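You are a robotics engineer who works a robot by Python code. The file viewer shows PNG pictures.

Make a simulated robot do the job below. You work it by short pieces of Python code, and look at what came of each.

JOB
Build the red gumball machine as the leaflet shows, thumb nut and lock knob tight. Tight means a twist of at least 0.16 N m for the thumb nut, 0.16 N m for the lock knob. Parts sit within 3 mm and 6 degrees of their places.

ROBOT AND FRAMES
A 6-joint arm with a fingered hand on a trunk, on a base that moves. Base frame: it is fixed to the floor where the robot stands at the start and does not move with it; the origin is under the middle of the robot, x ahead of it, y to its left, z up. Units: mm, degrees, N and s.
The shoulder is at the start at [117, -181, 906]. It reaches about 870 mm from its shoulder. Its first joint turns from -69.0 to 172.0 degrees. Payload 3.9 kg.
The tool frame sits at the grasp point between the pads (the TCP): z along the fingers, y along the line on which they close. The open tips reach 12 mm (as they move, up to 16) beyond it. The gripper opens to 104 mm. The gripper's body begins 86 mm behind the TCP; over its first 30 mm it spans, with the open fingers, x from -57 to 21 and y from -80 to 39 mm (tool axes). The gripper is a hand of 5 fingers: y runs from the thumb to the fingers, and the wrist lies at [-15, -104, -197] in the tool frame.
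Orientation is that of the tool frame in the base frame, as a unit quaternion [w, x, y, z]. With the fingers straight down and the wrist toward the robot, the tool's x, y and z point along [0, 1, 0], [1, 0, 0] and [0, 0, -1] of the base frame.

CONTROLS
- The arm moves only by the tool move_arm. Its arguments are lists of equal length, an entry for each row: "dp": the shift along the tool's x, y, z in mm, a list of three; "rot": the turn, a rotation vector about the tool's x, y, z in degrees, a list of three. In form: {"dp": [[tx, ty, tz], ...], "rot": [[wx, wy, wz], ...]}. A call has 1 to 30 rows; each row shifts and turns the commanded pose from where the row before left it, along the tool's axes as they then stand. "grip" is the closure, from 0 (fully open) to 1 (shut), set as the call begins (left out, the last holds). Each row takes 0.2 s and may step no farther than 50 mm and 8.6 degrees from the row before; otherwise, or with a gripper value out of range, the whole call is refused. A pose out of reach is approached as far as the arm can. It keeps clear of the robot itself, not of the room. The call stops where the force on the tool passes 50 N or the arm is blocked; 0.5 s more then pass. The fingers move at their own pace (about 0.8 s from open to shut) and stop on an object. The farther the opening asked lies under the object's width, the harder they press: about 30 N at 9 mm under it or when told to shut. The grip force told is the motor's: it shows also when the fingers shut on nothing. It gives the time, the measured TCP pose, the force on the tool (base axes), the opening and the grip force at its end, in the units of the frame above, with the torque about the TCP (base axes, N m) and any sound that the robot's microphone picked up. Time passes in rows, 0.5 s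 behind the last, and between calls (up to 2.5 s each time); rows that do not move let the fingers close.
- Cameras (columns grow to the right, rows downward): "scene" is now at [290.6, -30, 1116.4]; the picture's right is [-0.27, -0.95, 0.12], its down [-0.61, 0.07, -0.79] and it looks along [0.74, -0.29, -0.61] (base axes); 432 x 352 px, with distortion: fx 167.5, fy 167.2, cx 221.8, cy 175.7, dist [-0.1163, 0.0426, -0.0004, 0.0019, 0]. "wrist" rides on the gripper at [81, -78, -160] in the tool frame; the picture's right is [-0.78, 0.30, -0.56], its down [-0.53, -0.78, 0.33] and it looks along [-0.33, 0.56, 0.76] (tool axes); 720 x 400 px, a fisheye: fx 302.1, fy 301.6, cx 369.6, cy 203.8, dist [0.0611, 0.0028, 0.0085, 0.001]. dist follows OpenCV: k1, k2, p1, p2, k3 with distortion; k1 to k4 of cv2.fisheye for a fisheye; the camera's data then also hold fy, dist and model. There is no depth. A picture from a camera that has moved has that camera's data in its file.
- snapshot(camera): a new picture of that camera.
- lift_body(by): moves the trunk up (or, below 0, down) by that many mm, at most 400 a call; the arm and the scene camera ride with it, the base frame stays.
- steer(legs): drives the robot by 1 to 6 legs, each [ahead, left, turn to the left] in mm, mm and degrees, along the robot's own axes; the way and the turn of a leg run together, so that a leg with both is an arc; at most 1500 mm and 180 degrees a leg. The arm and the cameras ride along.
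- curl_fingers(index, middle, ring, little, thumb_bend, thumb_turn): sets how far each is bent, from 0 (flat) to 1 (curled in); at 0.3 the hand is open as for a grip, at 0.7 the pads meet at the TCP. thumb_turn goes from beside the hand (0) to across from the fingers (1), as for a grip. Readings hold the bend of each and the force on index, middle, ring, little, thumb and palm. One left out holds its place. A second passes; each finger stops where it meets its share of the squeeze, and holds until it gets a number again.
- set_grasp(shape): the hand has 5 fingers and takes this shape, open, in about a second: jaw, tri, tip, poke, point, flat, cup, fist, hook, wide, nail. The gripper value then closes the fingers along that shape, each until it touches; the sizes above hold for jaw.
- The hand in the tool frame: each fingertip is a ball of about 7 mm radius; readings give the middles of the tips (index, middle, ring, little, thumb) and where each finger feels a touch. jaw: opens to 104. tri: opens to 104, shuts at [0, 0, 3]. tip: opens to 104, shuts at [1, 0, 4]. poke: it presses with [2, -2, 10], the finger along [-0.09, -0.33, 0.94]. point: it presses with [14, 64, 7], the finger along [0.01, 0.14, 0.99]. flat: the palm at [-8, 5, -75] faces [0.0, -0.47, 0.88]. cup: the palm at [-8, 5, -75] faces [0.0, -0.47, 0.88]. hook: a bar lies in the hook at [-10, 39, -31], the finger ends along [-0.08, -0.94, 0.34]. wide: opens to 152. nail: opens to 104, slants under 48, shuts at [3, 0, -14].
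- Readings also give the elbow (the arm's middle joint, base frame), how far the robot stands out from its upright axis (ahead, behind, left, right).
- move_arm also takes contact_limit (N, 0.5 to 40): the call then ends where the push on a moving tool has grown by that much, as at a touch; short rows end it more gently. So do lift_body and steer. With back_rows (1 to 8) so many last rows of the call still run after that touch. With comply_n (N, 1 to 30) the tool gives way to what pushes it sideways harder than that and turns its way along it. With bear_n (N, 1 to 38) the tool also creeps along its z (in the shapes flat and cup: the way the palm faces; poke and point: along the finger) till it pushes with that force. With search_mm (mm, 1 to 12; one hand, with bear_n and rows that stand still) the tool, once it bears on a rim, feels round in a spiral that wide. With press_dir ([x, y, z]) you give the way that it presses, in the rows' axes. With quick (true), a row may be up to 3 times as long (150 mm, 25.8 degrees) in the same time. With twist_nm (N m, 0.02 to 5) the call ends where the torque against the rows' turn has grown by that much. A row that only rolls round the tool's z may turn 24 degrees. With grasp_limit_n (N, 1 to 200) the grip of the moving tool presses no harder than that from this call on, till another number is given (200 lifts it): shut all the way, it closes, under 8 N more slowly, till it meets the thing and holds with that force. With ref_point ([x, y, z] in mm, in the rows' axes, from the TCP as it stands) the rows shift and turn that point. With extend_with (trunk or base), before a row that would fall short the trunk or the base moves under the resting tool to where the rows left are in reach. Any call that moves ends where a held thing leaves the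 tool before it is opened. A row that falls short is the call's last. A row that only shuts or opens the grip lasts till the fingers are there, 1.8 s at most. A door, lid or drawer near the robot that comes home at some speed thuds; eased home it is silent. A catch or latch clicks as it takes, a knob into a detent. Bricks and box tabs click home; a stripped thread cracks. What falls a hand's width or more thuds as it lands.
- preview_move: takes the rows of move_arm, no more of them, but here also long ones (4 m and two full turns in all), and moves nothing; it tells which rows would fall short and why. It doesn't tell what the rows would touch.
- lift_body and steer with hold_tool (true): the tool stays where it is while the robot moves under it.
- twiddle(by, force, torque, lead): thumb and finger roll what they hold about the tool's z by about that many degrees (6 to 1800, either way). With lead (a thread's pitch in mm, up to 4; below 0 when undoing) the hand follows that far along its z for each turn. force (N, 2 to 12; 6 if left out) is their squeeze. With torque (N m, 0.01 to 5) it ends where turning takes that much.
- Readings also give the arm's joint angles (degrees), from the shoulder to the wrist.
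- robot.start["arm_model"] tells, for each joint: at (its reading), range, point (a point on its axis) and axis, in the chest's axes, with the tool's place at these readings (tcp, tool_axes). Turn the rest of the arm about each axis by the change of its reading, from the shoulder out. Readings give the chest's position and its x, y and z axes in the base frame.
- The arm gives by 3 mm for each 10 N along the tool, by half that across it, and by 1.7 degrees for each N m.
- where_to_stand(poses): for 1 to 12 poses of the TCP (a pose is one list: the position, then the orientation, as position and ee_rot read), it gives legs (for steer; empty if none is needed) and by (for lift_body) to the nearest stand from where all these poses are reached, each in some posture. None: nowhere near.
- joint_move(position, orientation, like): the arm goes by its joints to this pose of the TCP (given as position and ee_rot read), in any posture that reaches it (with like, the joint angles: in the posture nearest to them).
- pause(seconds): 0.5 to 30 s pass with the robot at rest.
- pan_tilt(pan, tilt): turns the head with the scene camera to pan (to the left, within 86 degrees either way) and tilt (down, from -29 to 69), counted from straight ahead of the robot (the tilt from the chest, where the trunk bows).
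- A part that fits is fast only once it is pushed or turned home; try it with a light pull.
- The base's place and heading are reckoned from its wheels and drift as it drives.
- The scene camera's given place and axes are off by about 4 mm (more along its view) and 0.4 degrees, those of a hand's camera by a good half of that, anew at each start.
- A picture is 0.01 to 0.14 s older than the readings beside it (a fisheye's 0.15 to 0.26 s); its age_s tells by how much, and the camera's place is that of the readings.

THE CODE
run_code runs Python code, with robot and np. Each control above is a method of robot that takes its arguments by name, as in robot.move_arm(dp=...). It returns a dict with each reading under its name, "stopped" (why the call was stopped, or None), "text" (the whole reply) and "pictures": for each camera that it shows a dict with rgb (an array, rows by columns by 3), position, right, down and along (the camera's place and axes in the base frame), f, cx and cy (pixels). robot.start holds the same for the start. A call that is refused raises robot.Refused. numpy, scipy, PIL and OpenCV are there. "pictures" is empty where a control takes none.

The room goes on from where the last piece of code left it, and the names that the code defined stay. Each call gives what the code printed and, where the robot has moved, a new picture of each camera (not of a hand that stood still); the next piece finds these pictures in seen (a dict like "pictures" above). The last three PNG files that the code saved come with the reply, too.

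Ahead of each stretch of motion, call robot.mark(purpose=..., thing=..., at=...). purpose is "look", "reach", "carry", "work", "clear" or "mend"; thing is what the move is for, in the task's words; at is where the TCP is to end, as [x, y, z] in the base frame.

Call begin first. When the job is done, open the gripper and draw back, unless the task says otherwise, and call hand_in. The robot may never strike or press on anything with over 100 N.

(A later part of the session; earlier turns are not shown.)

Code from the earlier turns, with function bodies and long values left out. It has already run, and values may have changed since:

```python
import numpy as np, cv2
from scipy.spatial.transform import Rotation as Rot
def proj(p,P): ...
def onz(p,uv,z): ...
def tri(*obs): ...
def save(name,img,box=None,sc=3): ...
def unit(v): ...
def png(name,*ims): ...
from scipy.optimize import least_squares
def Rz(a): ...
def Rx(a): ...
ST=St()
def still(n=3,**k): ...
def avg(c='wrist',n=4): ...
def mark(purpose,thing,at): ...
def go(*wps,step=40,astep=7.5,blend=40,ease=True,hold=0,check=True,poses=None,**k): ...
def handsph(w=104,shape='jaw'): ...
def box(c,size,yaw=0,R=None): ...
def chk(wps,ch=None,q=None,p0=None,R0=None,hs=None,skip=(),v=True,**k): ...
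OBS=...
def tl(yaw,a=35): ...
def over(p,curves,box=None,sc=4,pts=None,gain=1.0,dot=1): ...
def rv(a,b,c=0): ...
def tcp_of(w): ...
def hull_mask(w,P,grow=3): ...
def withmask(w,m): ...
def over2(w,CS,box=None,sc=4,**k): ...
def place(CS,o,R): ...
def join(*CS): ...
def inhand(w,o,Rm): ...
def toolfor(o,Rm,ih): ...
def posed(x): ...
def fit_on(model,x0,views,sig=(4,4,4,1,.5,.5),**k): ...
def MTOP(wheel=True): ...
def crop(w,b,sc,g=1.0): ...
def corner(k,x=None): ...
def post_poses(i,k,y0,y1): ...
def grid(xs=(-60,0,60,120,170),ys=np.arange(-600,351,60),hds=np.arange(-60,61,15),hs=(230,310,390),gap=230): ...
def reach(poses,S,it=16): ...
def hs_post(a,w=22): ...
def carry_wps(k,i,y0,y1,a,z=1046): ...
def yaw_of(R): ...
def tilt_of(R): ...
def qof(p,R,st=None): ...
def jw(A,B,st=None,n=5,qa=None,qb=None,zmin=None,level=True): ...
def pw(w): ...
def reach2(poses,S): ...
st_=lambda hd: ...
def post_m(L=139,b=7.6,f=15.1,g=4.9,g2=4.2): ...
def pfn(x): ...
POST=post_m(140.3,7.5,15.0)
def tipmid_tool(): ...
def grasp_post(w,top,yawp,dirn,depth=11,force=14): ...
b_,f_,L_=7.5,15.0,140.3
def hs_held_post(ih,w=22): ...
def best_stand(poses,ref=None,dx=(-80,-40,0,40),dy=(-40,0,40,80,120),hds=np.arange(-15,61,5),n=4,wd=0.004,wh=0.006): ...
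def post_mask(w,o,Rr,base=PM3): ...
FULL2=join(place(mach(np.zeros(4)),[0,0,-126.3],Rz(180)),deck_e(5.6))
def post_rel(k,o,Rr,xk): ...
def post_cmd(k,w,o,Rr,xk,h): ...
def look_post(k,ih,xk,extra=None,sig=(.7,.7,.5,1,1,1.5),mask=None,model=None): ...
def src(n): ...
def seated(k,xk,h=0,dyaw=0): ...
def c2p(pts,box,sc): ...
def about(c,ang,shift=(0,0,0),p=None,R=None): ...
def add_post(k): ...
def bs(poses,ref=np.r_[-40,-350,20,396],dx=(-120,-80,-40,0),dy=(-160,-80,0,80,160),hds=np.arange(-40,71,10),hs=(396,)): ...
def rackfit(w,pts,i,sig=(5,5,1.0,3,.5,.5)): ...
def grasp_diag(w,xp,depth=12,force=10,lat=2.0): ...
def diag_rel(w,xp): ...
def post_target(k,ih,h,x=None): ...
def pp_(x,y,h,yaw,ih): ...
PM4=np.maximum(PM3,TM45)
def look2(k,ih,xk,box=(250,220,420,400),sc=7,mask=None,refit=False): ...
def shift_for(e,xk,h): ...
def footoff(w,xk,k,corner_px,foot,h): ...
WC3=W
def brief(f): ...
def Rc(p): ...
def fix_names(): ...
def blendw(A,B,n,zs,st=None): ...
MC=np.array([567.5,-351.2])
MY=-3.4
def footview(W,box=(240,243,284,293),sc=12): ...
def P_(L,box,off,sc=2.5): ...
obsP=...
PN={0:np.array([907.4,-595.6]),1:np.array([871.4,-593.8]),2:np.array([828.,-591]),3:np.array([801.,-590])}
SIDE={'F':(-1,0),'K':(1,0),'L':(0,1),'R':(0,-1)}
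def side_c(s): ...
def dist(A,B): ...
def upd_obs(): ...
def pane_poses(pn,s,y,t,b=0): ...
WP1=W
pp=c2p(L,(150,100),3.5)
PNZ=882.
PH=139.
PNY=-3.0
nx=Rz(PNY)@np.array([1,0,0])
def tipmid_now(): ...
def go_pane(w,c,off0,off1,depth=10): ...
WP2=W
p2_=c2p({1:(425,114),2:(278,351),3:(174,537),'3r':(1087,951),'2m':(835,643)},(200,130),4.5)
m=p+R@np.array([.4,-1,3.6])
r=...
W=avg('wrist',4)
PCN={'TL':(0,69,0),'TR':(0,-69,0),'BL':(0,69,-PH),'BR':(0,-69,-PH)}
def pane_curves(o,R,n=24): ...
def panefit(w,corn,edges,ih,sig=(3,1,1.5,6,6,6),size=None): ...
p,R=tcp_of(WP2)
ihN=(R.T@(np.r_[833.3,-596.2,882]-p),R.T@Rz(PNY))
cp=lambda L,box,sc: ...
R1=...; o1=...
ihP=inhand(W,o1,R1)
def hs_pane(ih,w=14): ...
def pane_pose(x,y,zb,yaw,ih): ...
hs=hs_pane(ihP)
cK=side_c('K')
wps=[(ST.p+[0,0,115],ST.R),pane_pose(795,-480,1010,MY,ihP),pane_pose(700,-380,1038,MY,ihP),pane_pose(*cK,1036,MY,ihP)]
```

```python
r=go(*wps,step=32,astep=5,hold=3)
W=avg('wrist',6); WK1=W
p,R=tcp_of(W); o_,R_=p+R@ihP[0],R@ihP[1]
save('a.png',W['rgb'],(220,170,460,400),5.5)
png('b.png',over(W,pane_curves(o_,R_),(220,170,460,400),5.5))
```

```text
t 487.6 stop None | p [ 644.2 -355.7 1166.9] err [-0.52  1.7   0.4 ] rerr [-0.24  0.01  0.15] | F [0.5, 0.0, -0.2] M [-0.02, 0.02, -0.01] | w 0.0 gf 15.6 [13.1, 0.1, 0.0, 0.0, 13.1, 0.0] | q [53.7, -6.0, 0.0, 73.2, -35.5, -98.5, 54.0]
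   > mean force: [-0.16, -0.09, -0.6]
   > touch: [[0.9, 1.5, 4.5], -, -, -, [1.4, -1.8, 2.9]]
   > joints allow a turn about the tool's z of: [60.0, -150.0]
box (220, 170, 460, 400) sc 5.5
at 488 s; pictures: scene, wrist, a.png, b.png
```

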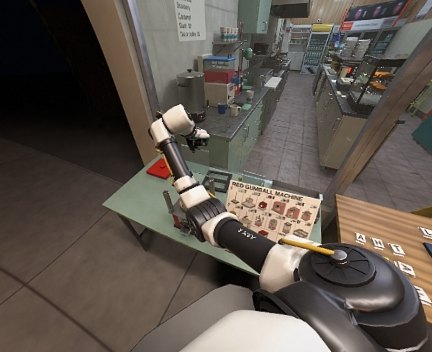

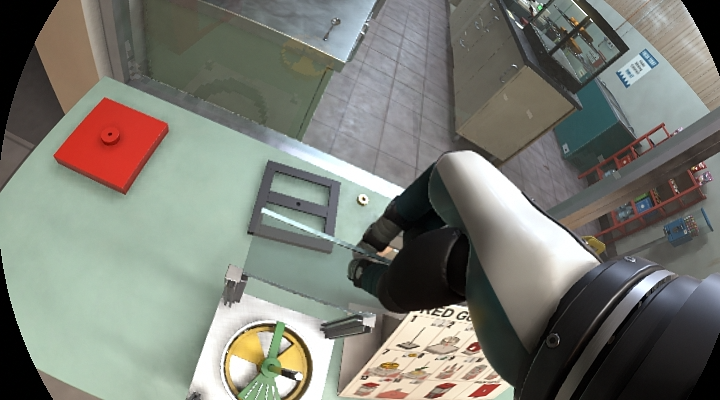

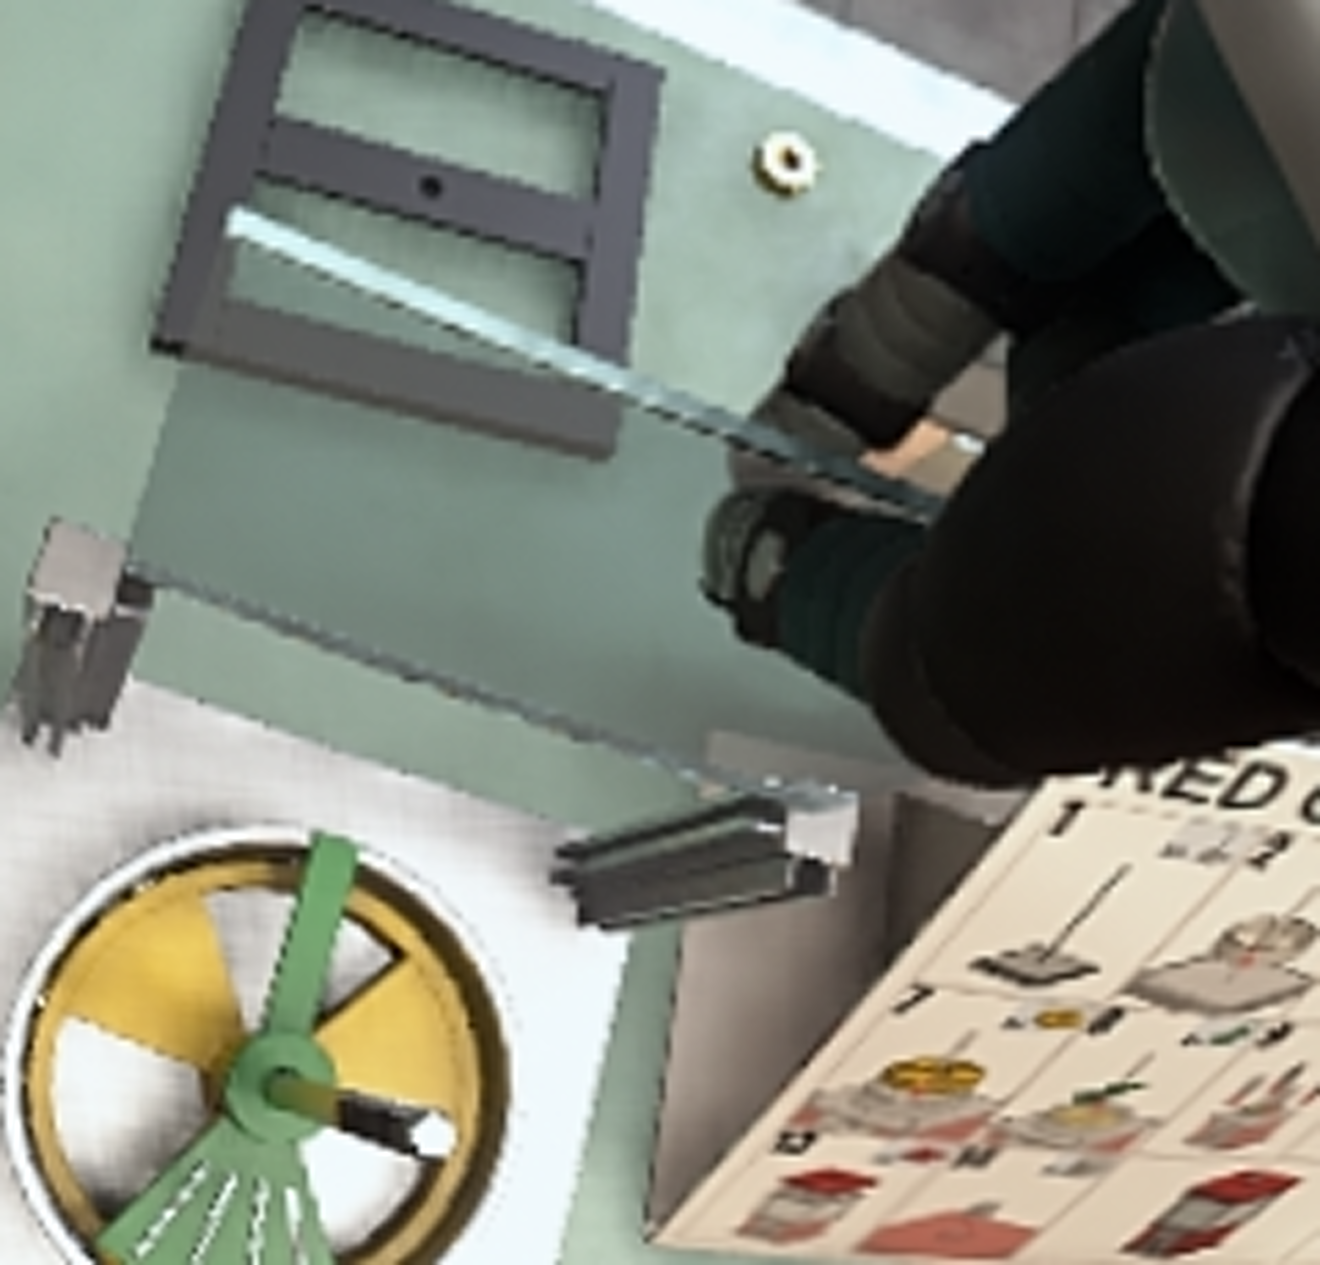

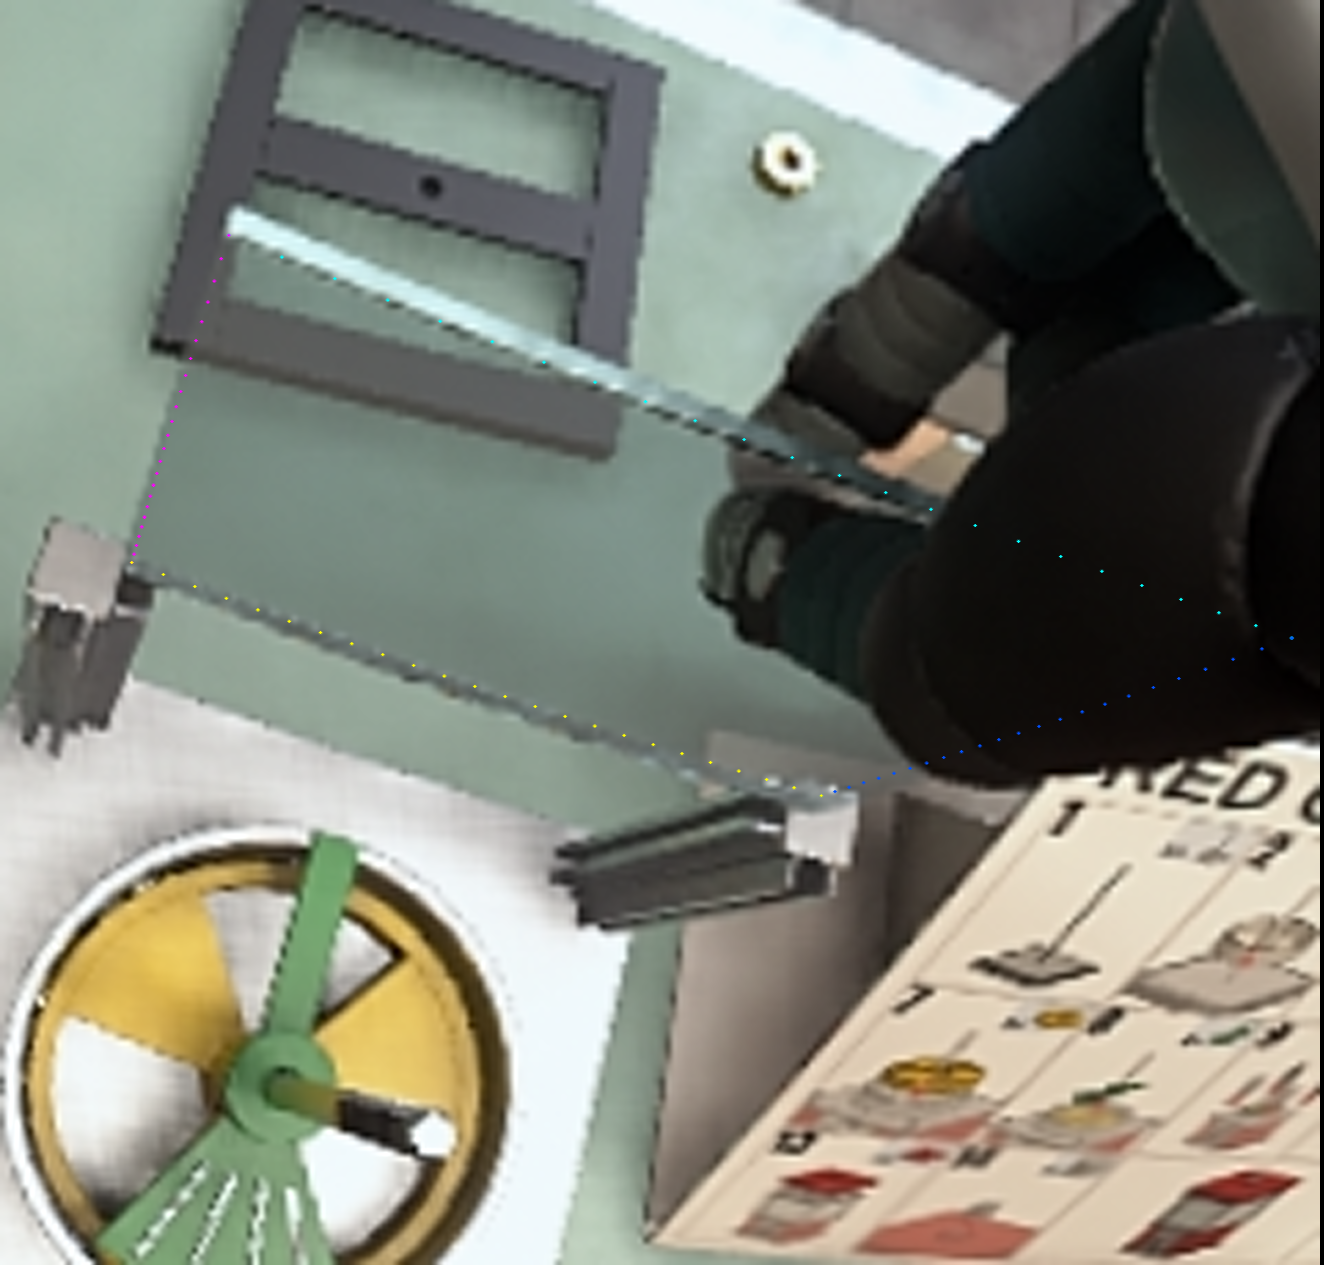

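```python
def POSTS(): 
    return join(*[place(POST,*seated(k,np.array([0,0,0,0,0,0.]))) for k in 'ABCD'])
FULL3=join(FULL2,POSTS())
def pane_mask(w,o,R,base=None): 
    return np.maximum(PM4 if base is None else base,hull_mask(w,np.array([o+R@np.array(v,float) for v in PCN.values()]),4))
xk,CSk=fit_on(FULL3,np.r_[MC,880,MY+180,0,0],[withmask(W,pane_mask(W,o_,R_))],sig=(5,5,2,1,.7,.7))
png('a.png',over2(W,CSk,(180,250,400,400),6))
png('b.png',np.hstack([np.array(crop(W,(222,258,258,294),20)),np.array(crop(W,(346,302,382,338),20))]))
```

```text
x [ 566.59 -349.33  879.86  176.71    0.22   -0.18] 
 sd [0.19 0.11 0.77 0.11 0.12 0.14] n [279] mad [0.19]
box (180, 250, 400, 400) sc 6
at 488 s; pictures: a.png, b.png
```

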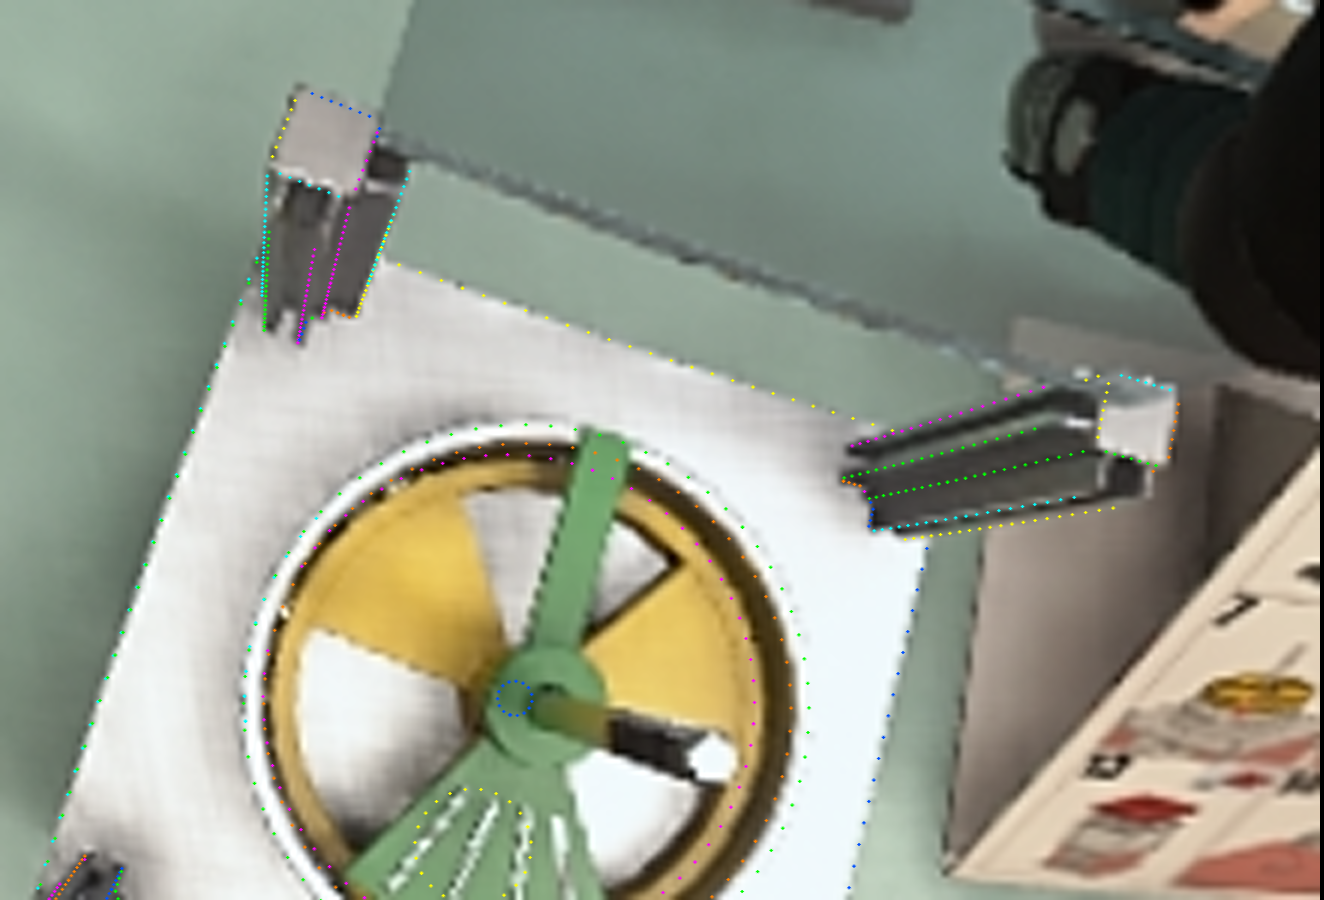

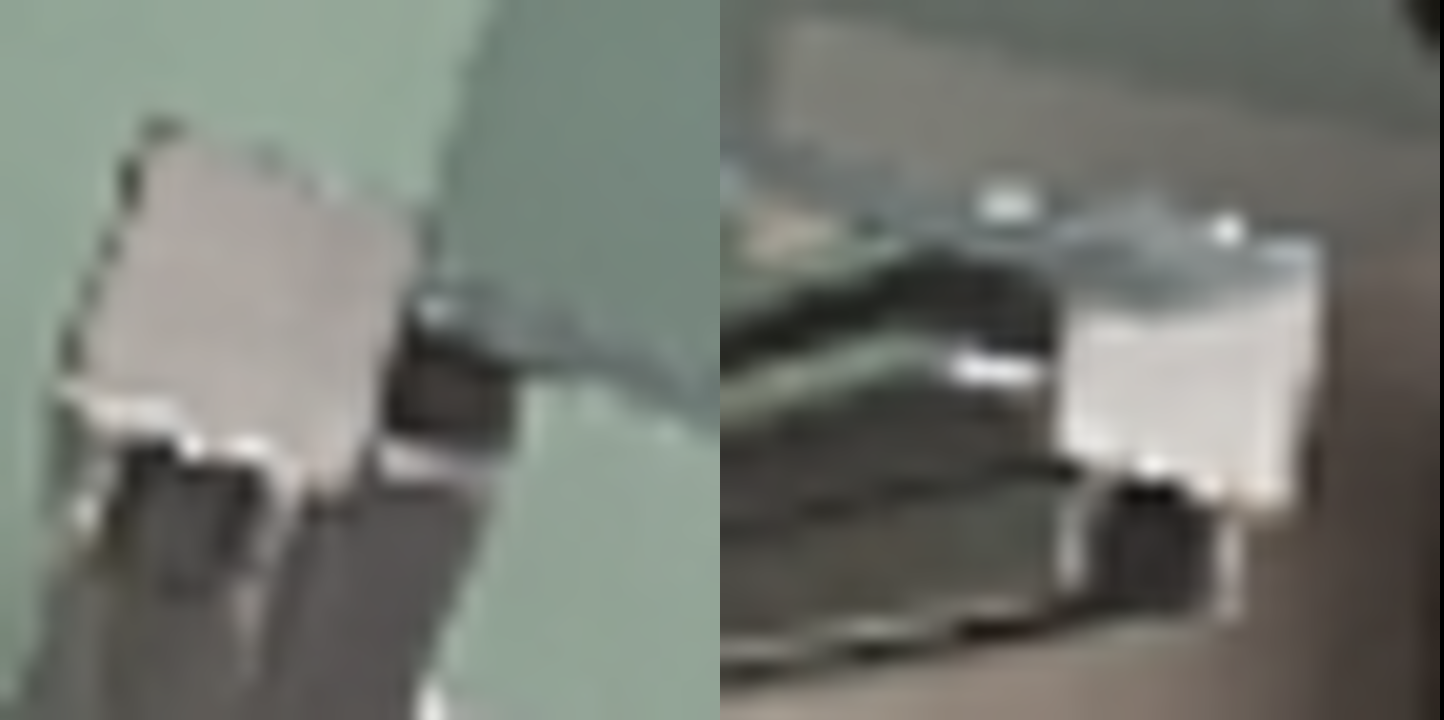

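```python
bx=(220,170)
corn={'TL':cp([(231,220)],bx,5.5)[0],'BL':cp([(412,308)],(222,258),20)[0],'BR':cp([(440,295)],(346,302),20)[0]}
edg={('TL','TR'):cp([(580,365),(930,510)],bx,5.5),('BL','BR'):cp([(440,682)],bx,5.5)}
o1,R1=panefit(W,corn,edg,ihP,size=1.5)
o1,R1=panefit(W,corn,edg,ihP)
def ptop(w,L,z): return np.mean([np.ravel(onz(w,uv,z)) for uv in L],0)
def side_frame(s,xk):
    od,Rd=posed(xk); Rd=Rd@Rz(180); return od+Rd@np.r_[np.array(SIDE[s])*77.7,0],Rd@Rz(0 if s in 'FK' else 90)
def pane_rel(s,o,R,xk):
    c,Rs=side_frame(s,xk); out={k:(o+R@np.array(PCN[k],float)-c)@Rs-[0,0,L_] for k in ('BL','BR')}
    a=Rot.from_matrix(Rs.T@R).as_euler('xyz',degrees=True); print({k:v.round(1).tolist() for k,v in out.items()},'angles',a.round(2)); return out,a
pane_rel('K',o1,R1,xk)
c,Rs=side_frame('K',xk)
tC=ptop(W,cp([(150,118),(425,222),(340,500),(58,388)],(222,258),20),xk[2]+L_); tD=ptop(W,cp([(1085-720,205),(1325-720,245),(1290-720,510),(1055-720,458)],(346,302),20),xk[2]+L_)
print((tC-c)@Rs,(tD-c)@Rs)
```

```text
pane x [ 0.39  0.19  0.18  0.31  0.93 -0.82 -0.07  0.08] res 1.5 at [ 645.9 -354.3 1174.4] [ 0.22  0.92 -4.02]
pane x [ 0.36  0.23  0.1   0.32  0.95 -0.81  0.    0.  ] res 1.5 at [ 645.9 -354.3 1174.4] [ 0.23  0.94 -4.01]
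{'BL': [0.9, 69.8, 15.0], 'BR': [-0.9, -68.2, 15.0]} angles [-0.01  1.1  -0.73]
[  0.89  78.03 139.75] [  0.29 -77.25 140.38]
at 488 s; pictures: none, as the robot has not moved
```

```python
ihP=inhand(W,o1,R1)
def pane_look(s,ih,xk,fit=True,sc=20,half=18):
    W=avg('wrist',8); p,R=tcp_of(W); o_,R_=p+R@ih[0],R@ih[1]
    if fit: xk,CSk=fit_on(FULL3,xk,[withmask(W,pane_mask(W,o_,R_))],sig=(3,3,1.5,.7,.5,.5),v=False); print(xk)
    ims=[]; bxs=[]
    for k in ('BL','BR'):
        uv=proj(W,o_+R_@np.array(PCN[k],float))[0]; x0,y0=int(uv[0])-half,int(uv[1])-half; bxs.append((x0,y0))
        ims.append(np.array(crop(W,(x0,y0,x0+2*half,y0+2*half),sc)))
        print(k,'box',x0,y0,'predicted at',((uv-[x0,y0]+.5)*sc-.5).round())
    png('b.png',np.hstack(ims)); png('a.png',over(W,pane_curves(o_,R_),(220,170,460,400),5))
    pane_rel(s,o_,R_,xk); return W,o_,R_,xk,bxs
r=go((ST.p+Rs@np.array([.6,-.4,-11.5]),ST.R),step=4,hold=2)
W,o_,R_,xk,bxs=pane_look('K',ihP,xk)
```

```text
t 488.9 stop None | p [ 644.7 -356.4 1154.7] err [-0.64  1.39 -0.3 ] rerr [-0.24  0.01  0.15] | F [0.2, -0.1, -0.5] M [0.0, 0.03, -0.01] | w 0.0 gf 14.7 [13.1, 0.0, 0.0, 0.1, 13.1, 0.0] | q [52.1, -5.9, 0.0, 73.7, -35.4, -97.5, 54.5]
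   > mean force: [0.04, 0.07, -0.64]
   > touch: [[0.7, 0.4, 4.2], -, -, -, [0.9, -2.3, 2.9]]
   > joints allow a turn about the tool's z of: [60.0, -160.0]
[ 569.06 -350.16  879.53  176.74   -0.19   -0.04]
BL box 224 254 predicted at [375. 373.]
BR box 349 298 predicted at [379. 380.]
box (220, 170, 460, 400) sc 5
{'BL': [-0.5, 67.3, 5.3], 'BR': [-2.2, -70.7, 4.3]} angles [ 0.41  0.9  -0.71]
at 489 s; pictures: scene, wrist, b.png, a.png
```

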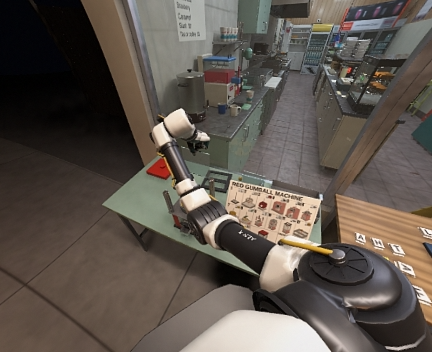

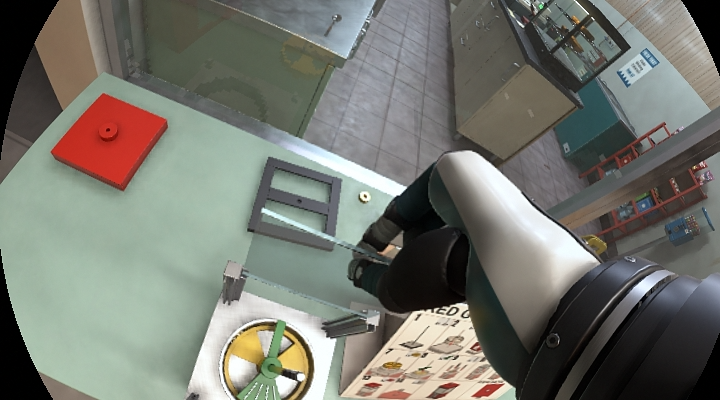

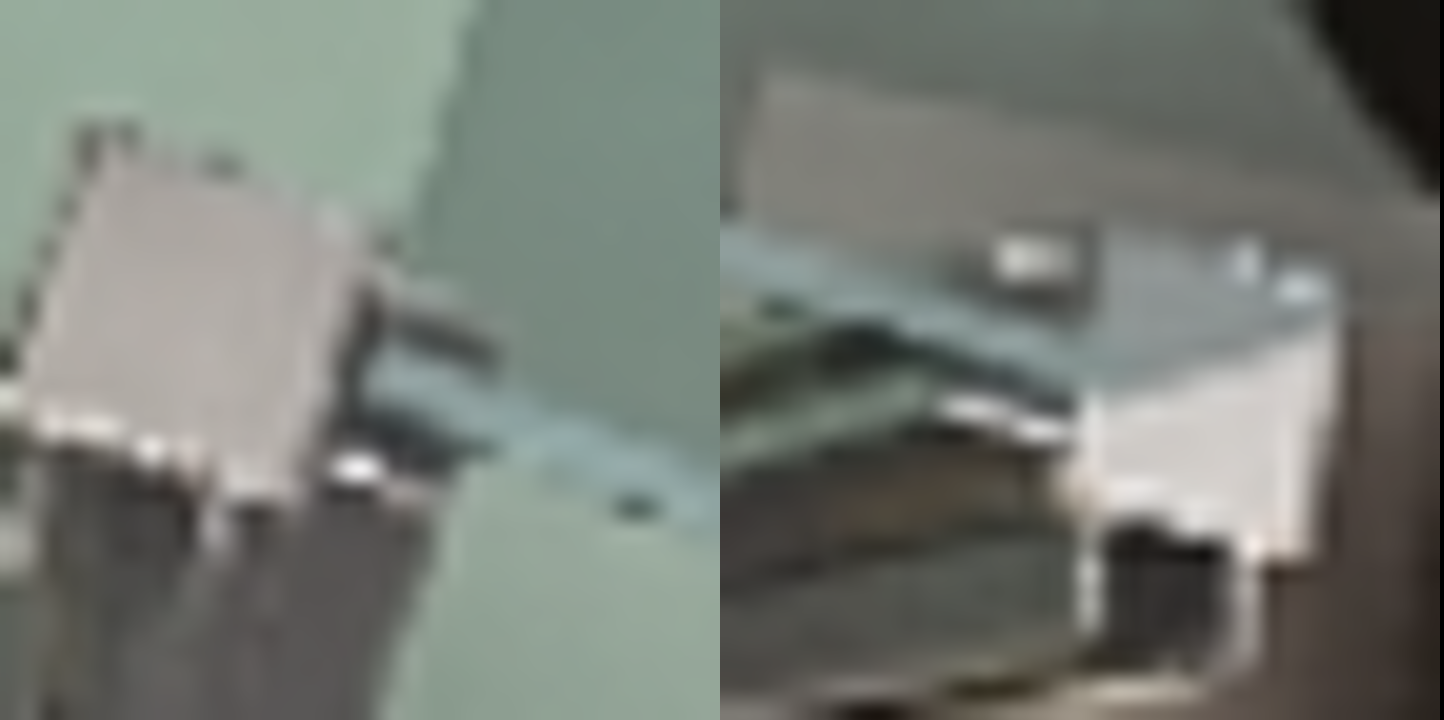

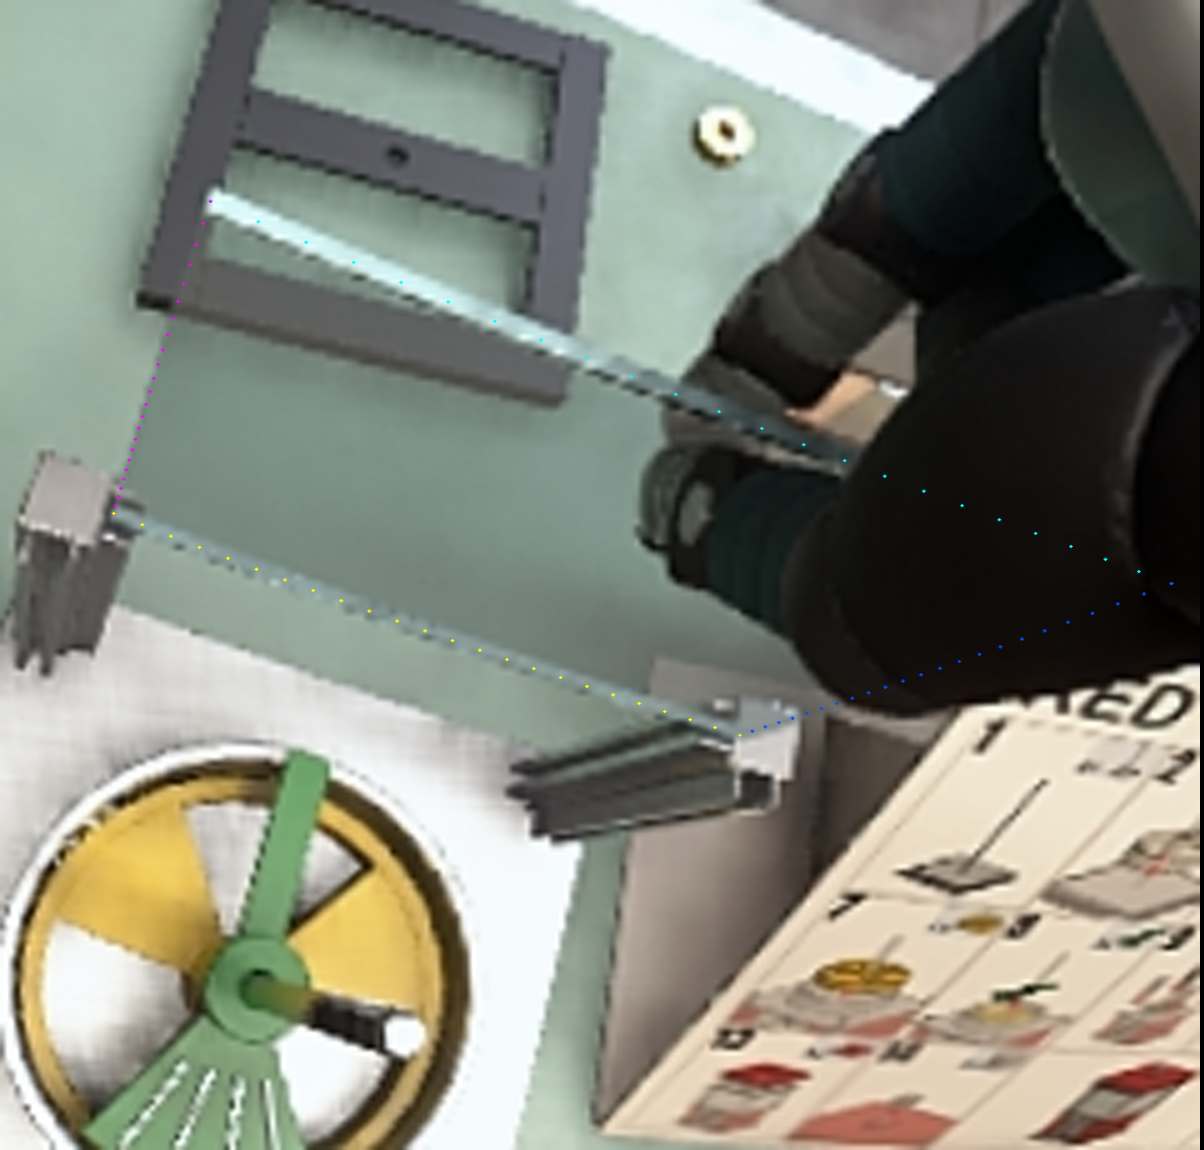

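```python
def gaps(s,W,xk,bxs,BL,BR,TL_,TR_,hs_=(2,5),sc=20):
    """corner pixels and post-top corners, as read in the two panels"""
    c,Rs=side_frame(s,xk); z=1020.; off=36*sc
    f=lambda L,i:cp([(u-(off if i else 0),v) for u,v in L],bxs[i],sc)
    tL=ptop(W,f(TL_,0),z); tR=ptop(W,f(TR_,1),z); print('post span %.1f'%np.linalg.norm(tL-tR))
    for h in hs_:
        bl=(np.ravel(onz(W,f([BL],0)[0],z+h))-tL)@Rs; br=(np.ravel(onz(W,f([BR],1)[0],z+h))-tR)@Rs
        print('h',h,'BL off-plane %.1f gap %.1f | BR off-plane %.1f gap %.1f'%(bl[0],-bl[1]-7.5,br[0],br[1]-7.5))
gaps('K',W,xk,bxs,(370,375),(1110,368),[(95,120),(395,245),(295,505),(5,400)],[(1105,220),(1345,280),(1305,560),(1070,490)],(2,4,6))
```

```text
post span 155.6
h 2 BL off-plane -0.1 gap 1.5 | BR off-plane -1.0 gap -0.7
h 4 BL off-plane -0.6 gap 1.6 | BR off-plane -1.5 gap 0.2
h 6 BL off-plane -1.1 gap 1.7 | BR off-plane -2.0 gap 1.0
at 489 s; pictures: none, as the robot has not moved
```

```python
p0=ST.p.copy(); d=Rs@np.array([1.4,.4,0])
r=go((p0+d+[0,0,-1.5],ST.R),(p0+d+[0,0,-24],ST.R),step=3,blend=.4,contact_limit=2)
print(ST.p-p0)
W,o_,R_,xk,bxs=pane_look('K',ihP,xk)
```

```text
t 491.4 stop None | p [ 646.3 -357.  1129.8] err [-0.46  0.47 -1.2 ] rerr [-0.25  0.    0.24] | F [-0.6, -0.5, -0.4] M [-0.01, 0.01, 0.03] | w 0.0 gf 14.8 [13.2, 0.1, 0.0, 0.0, 13.1, 0.1] | q [49.8, -5.8, 0.0, 72.9, -35.2, -94.8, 56.1]
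   > touch: [[1.2, 0.9, 3.5], -, -, -, [0.6, -2.0, 3.2]]
   > joints allow a turn about the tool's z of: [60.0, -150.0]
[  1.42   0.32 -23.99]
[ 567.8  -350.25  878.54  176.65   -0.34    0.05]
BL box 224 254 predicted at [375. 373.]
BR box 349 298 predicted at [379. 380.]
box (220, 170, 460, 400) sc 5
{'BL': [1.0, 68.5, -18.8], 'BR': [-0.7, -69.4, -20.1]} angles [ 0.54  0.86 -0.71]
at 491 s; pictures: scene, wrist, b.png, a.png
```

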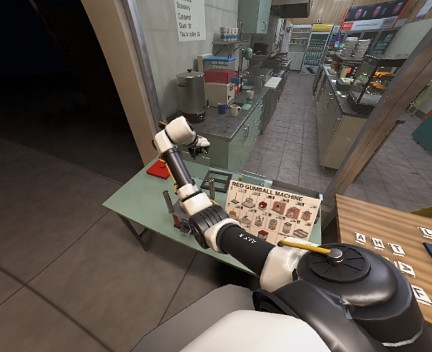

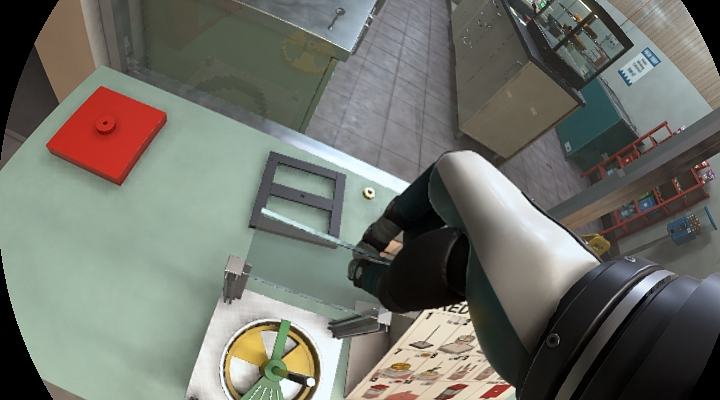

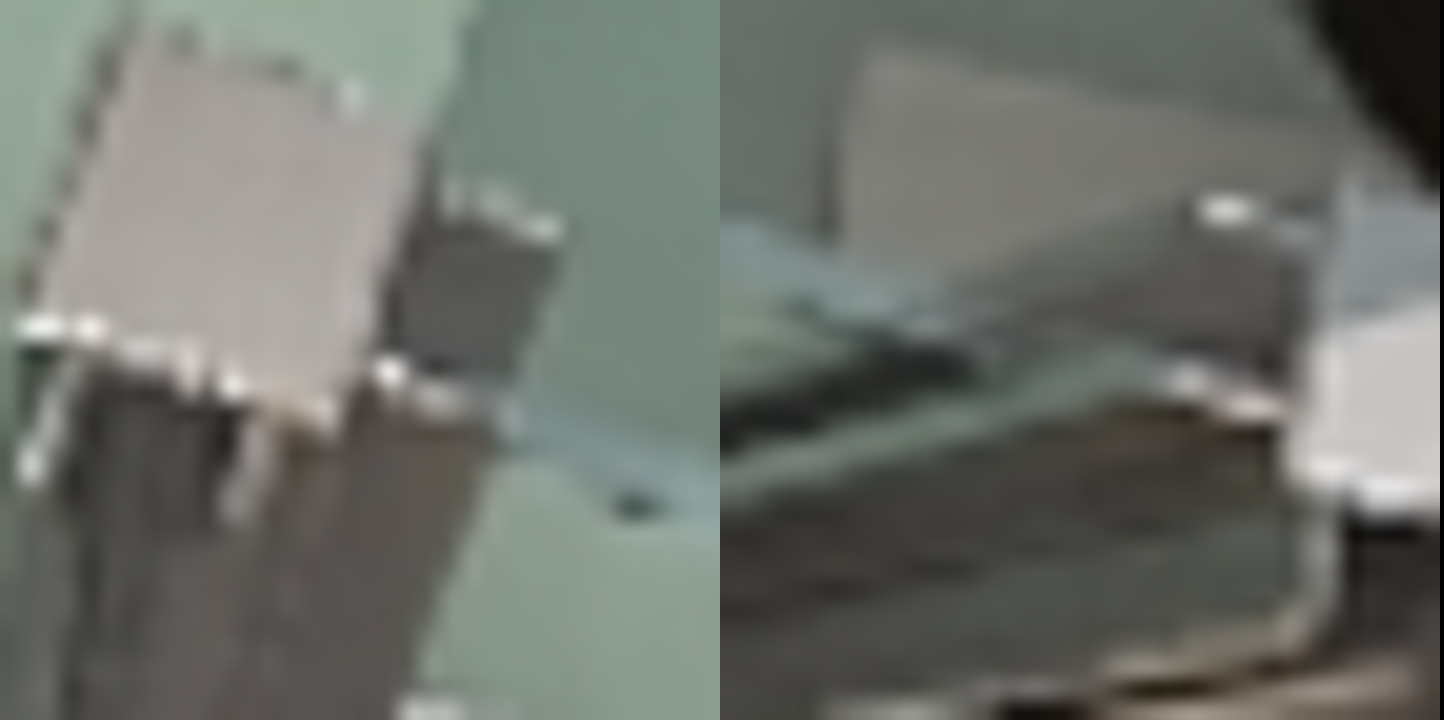

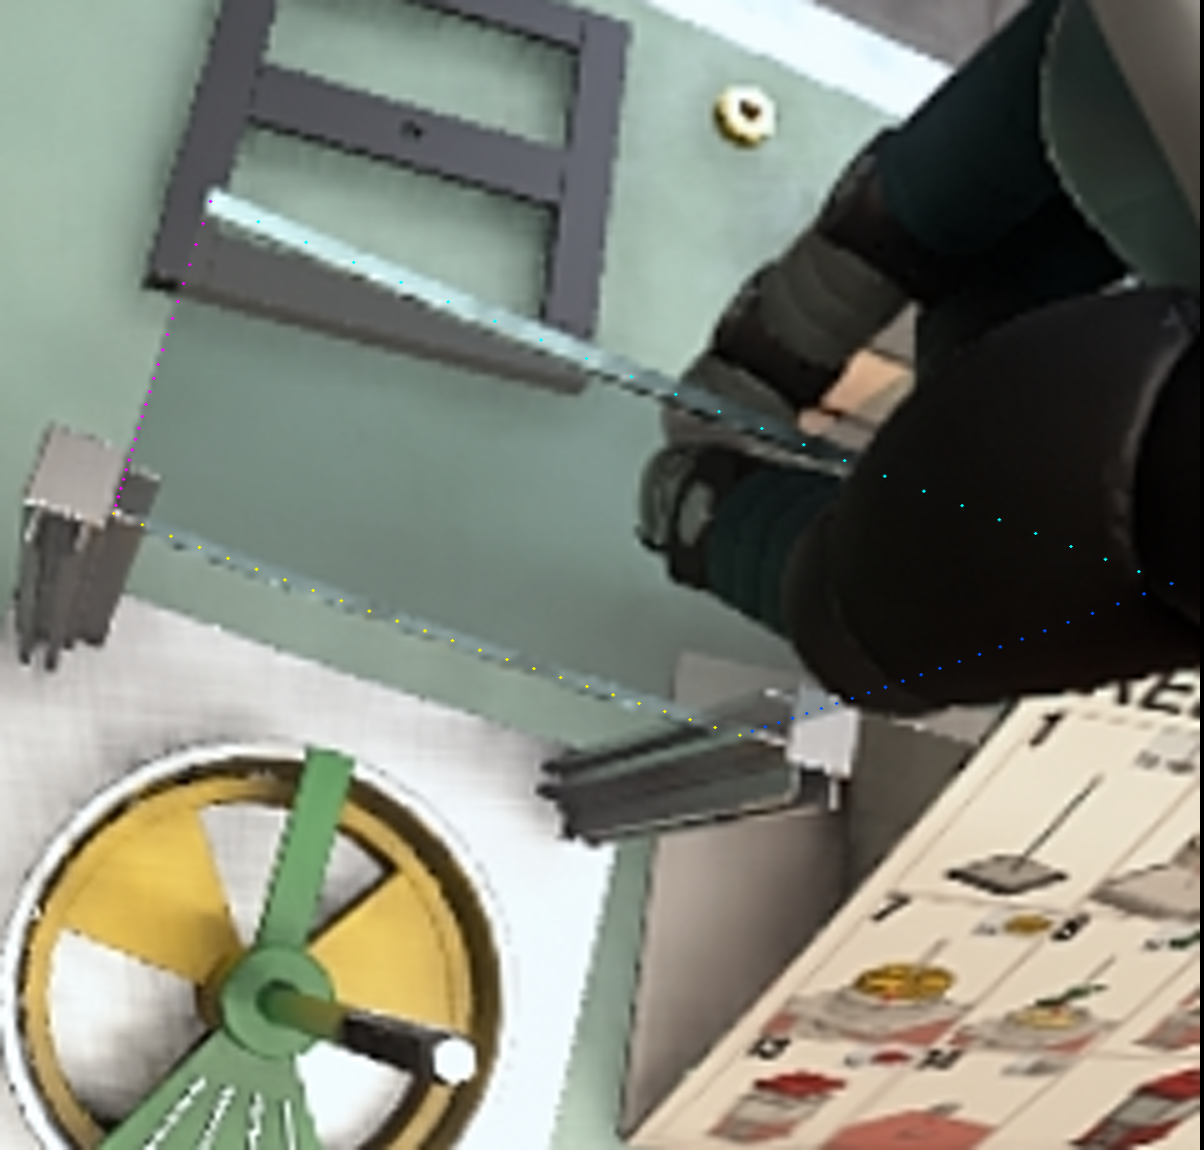

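```python
def pane_down(s,o_,R_,xk,lim=3):
    c,Rs=side_frame(s,xk); e=(o_-c)@Rs; print('top rel',e); p0=ST.p.copy()
    wps=[(p0+Rs@np.r_[-e[:2]*.8,-(e[2]-PH)*.55],ST.R),(p0+Rs@np.r_[-e[:2],-(e[2]-PH)+8],ST.R)]
    rr=chk(wps+[(wps[-1][0]-[0,0,9],ST.R)],hs=handsph(24,'tip'))
    assert rr['cl']>5
    r=go(*wps,step=6,contact_limit=lim); print(ST.p-p0)
    if not r['stopped']: r=go((ST.p-[0,0,14],ST.R),step=2.5,contact_limit=lim); print(ST.p-p0)
    return r
r=pane_down('K',o_,R_,xk)
W=avg('wrist',4); p,R=tcp_of(W); o_,R_=p+R@ihP[0],R@ihP[1]
xk,CSk=fit_on(FULL3,xk,[withmask(W,pane_mask(W,o_,R_))],sig=(3,3,1.5,.7,.5,.5),v=False); print(xk); pane_rel('K',o_,R_,xk)
png('a.png',over(W,pane_curves(o_,R_),(220,170,460,400),5))
```

```text
top rel [  2.19  -1.78 259.87]
err 0.0 sv 99 margin 16 dq 4 q [ 40.  -5.  67. -35. -81.  65.] {'rod': (12, 17), 'postD': (15, 31), 'postC': (56, 21), 'wiperhub': (76, 37)}
t 496.6 stop None | p [ 643.1 -355.4 1017.2] err [-1.47  0.84 -0.92] rerr [-0.25  0.    0.24] | F [0.7, 0.2, -0.5] M [-0.01, -0.02, 0.01] | w 0.0 gf 14.8 [14.6, 0.0, 0.0, 0.0, 14.4, 0.0] | q [40.3, -5.8, 0.0, 67.5, -35.7, -82.1, 64.0]
   > touch: [[1.2, 1.0, 2.9], -, -, -, [0.6, -2.1, 2.9]]
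   > joints allow a turn about the tool's z of: [50.0, -150.0]
[  -2.19    1.22 -112.88]
t 498.4 stop stopped in row 6: the force on the tool changed by as much as was asked; the commanded pose now lies on the row's line, as far along as the tool got | p [ 645.7 -355.7 1009.7] err [1.13 0.54 5.58] rerr [-0.24  0.01  0.15] | F [-0.4, 0.3, 0.0] M [-0.01, -0.03, -0.02] | w 0.0 gf 14.9 [14.8, 0.0, 0.0, 0.0, 14.8, 0.0] | q [40.0, -5.6, 0.0, 66.7, -35.7, -81.2, 64.6]
   > touch: [[0.7, 0.6, 3.3], -, -, -, [1.2, -1.6, 2.3]]
   > joints allow a turn about the tool's z of: [50.0, -140.0]
   > stopped in row 6: the force on the tool changed by as much as was asked; the commanded pose now lies on the row's line, as far along as the tool got
[  -1.06    1.77 -121.3 ]
[ 566.3  -349.91  879.46  177.05   -0.11    0.31]
{'BL': [-0.4, 69.3, -140.0], 'BR': [-3.0, -68.6, -140.6]} angles [ 0.25  0.67 -1.11]
box (220, 170, 460, 400) sc 5
at 498 s; pictures: scene, wrist, a.png
```

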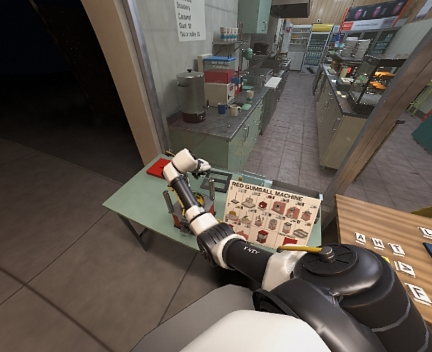

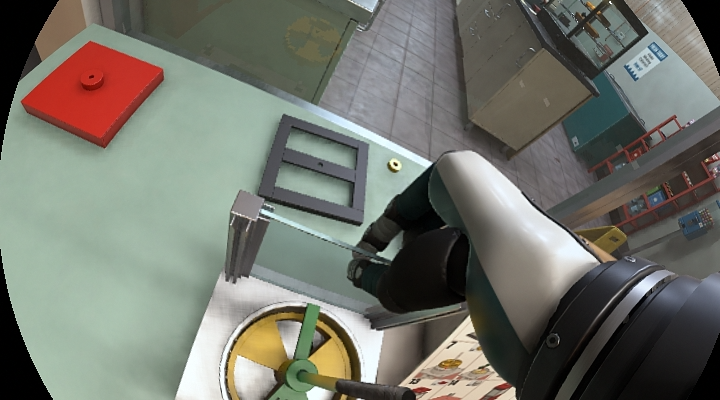

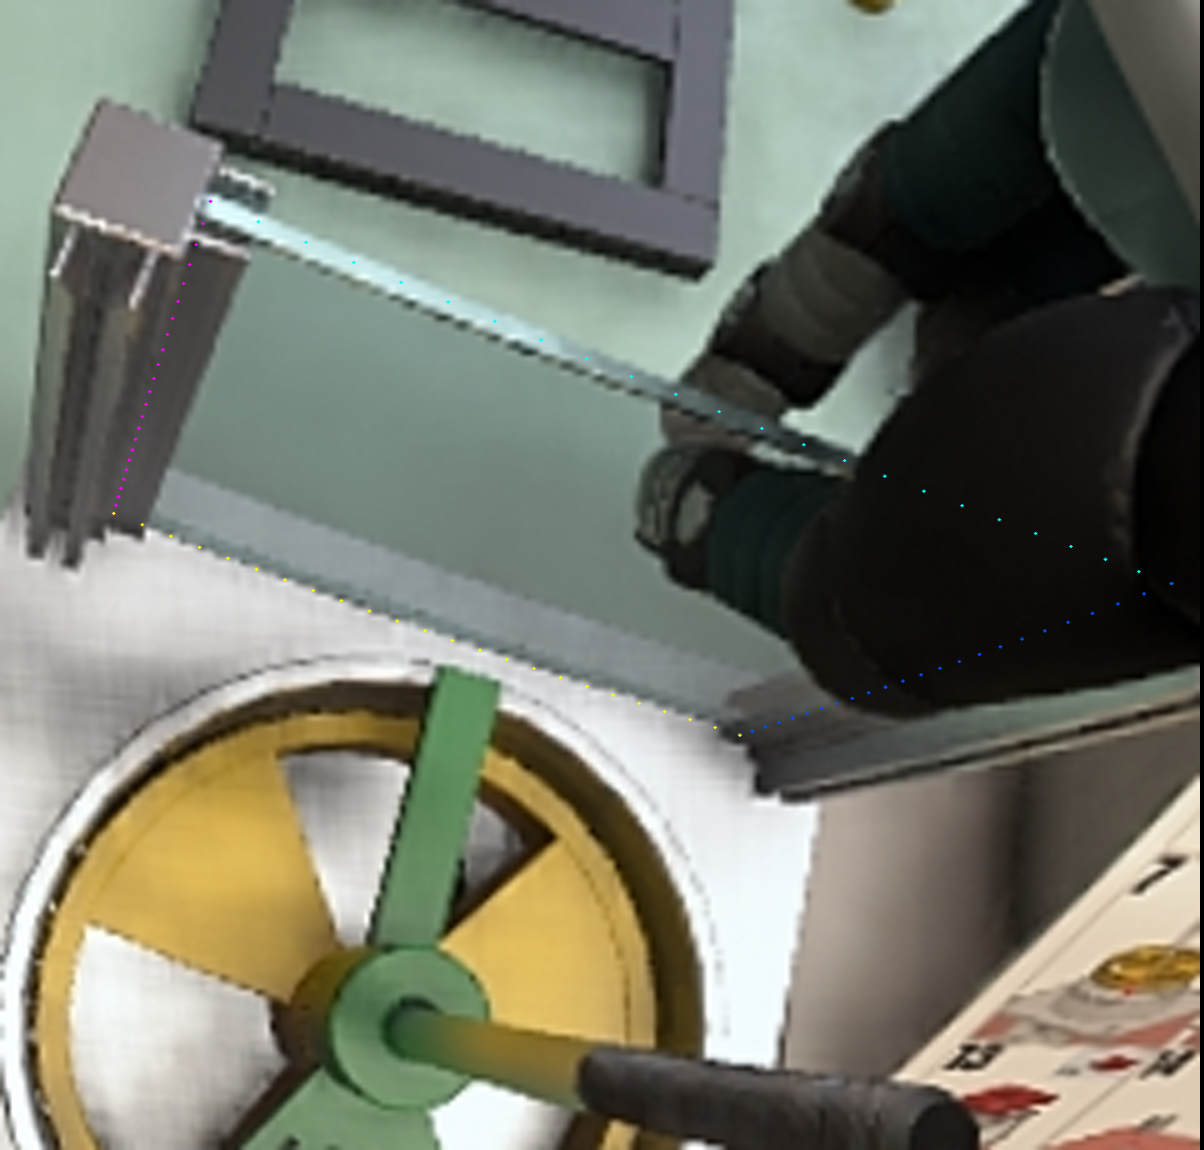

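```python
mark('clear','glass pane',ST.p+[0,0,40])
r=still(1,grip=1-15/104)
MC=np.array([567.0,-350.0]); MY=-3.2; upd_obs()
def add_pane(s): OBS['glass'+s]=box([*side_c(s),950],[4,138,139],MY+(0 if s in 'FK' else 90))
add_pane('K'); PANES=('pane0','pane1','pane3')
hs14=handsph(15,'tip')
for t,b in ((8,0),(0,0),(0,-4),(8,-4),(4,-6)):
    Rg=tl(PNY,t)@Rx(-b); print(t,b,end=' ')
    rr=chk([(np.r_[PN[3],PNZ-6],Rg)],q=qof(np.r_[PN[3],PNZ+50],Rg),p0=np.r_[PN[3],PNZ+50],R0=Rg,hs=hs14,skip=PANES)
Rg=tl(PNY,4)@Rx(4)
w2=[(ST.p+[2,0,35],ST.R),(np.array([715,-420,1075.]),tl(PNY,6)),(np.array([800,-540,1040.]),Rg),(np.r_[PN[3],985],Rg),(np.r_[PN[3],PNZ+45],Rg)]
r2=chk(w2,hs=hs14,skip=('glassK',))
```

```text
t 499.7 stop None | p [ 646.  -355.9 1009.5] err [ 0.3 -0.2 -0.2] rerr [0. 0. 0.] | F [0.0, -0.2, 0.9] M [0.01, -0.02, 0.02] | w 15.5 gf 0.1 [0.1, 0.0, 0.1, 0.1, 0.0, 0.1] | q [39.9, -5.6, 0.0, 66.8, -35.6, -81.2, 64.6]
   > mean force: [0.16, -0.17, -0.13]
   > joints allow a turn about the tool's z of: [50.0, -140.0]
8 0 err 0.0 sv 82 margin 50 dq 5 q [ 27.  27.  57.   2. -55.  50.] {'leaflet': (1, 1), 'prack': (99, 21), 'postD': (102, 3), 'glassK': (120, 3)}
0 0 err 0.0 sv 73 margin 47 dq 6 q [ 31.  24.  51.  -6. -58.  48.] {'leaflet': (5, 1), 'postD': (85, 3), 'prack': (98, 21), 'glassK': (102, 3)}
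0 -4 err 0.0 sv 63 margin 45 dq 6 q [ 35.  25.  47.  -2. -60.  45.] {'leaflet': (16, 1), 'postD': (95, 3), 'prack': (97, 21), 'glassK': (111, 3)}
8 -4 err 0.0 sv 73 margin 48 dq 5 q [ 30.  28.  53.   7. -57.  47.] {'leaflet': (12, 1), 'prack': (98, 21), 'postD': (111, 3), 'table': (126, 21)}
4 -6 err 0.0 sv 64 margin 45 dq 6 q [ 34.  27.  48.   4. -59.  44.] {'leaflet': (20, 1), 'prack': (97, 21), 'postD': (108, 3), 'glassK': (124, 3)}
err 0.0 sv 79 margin 16 dq 6 q [ 31.  29.  61.   5. -68.  45.] {'rod': (14, 17), 'postD': (15, 31), 'pane3': (36, 21), 'leaflet': (49, 2)}
at 500 s; pictures: scene, wrist
```

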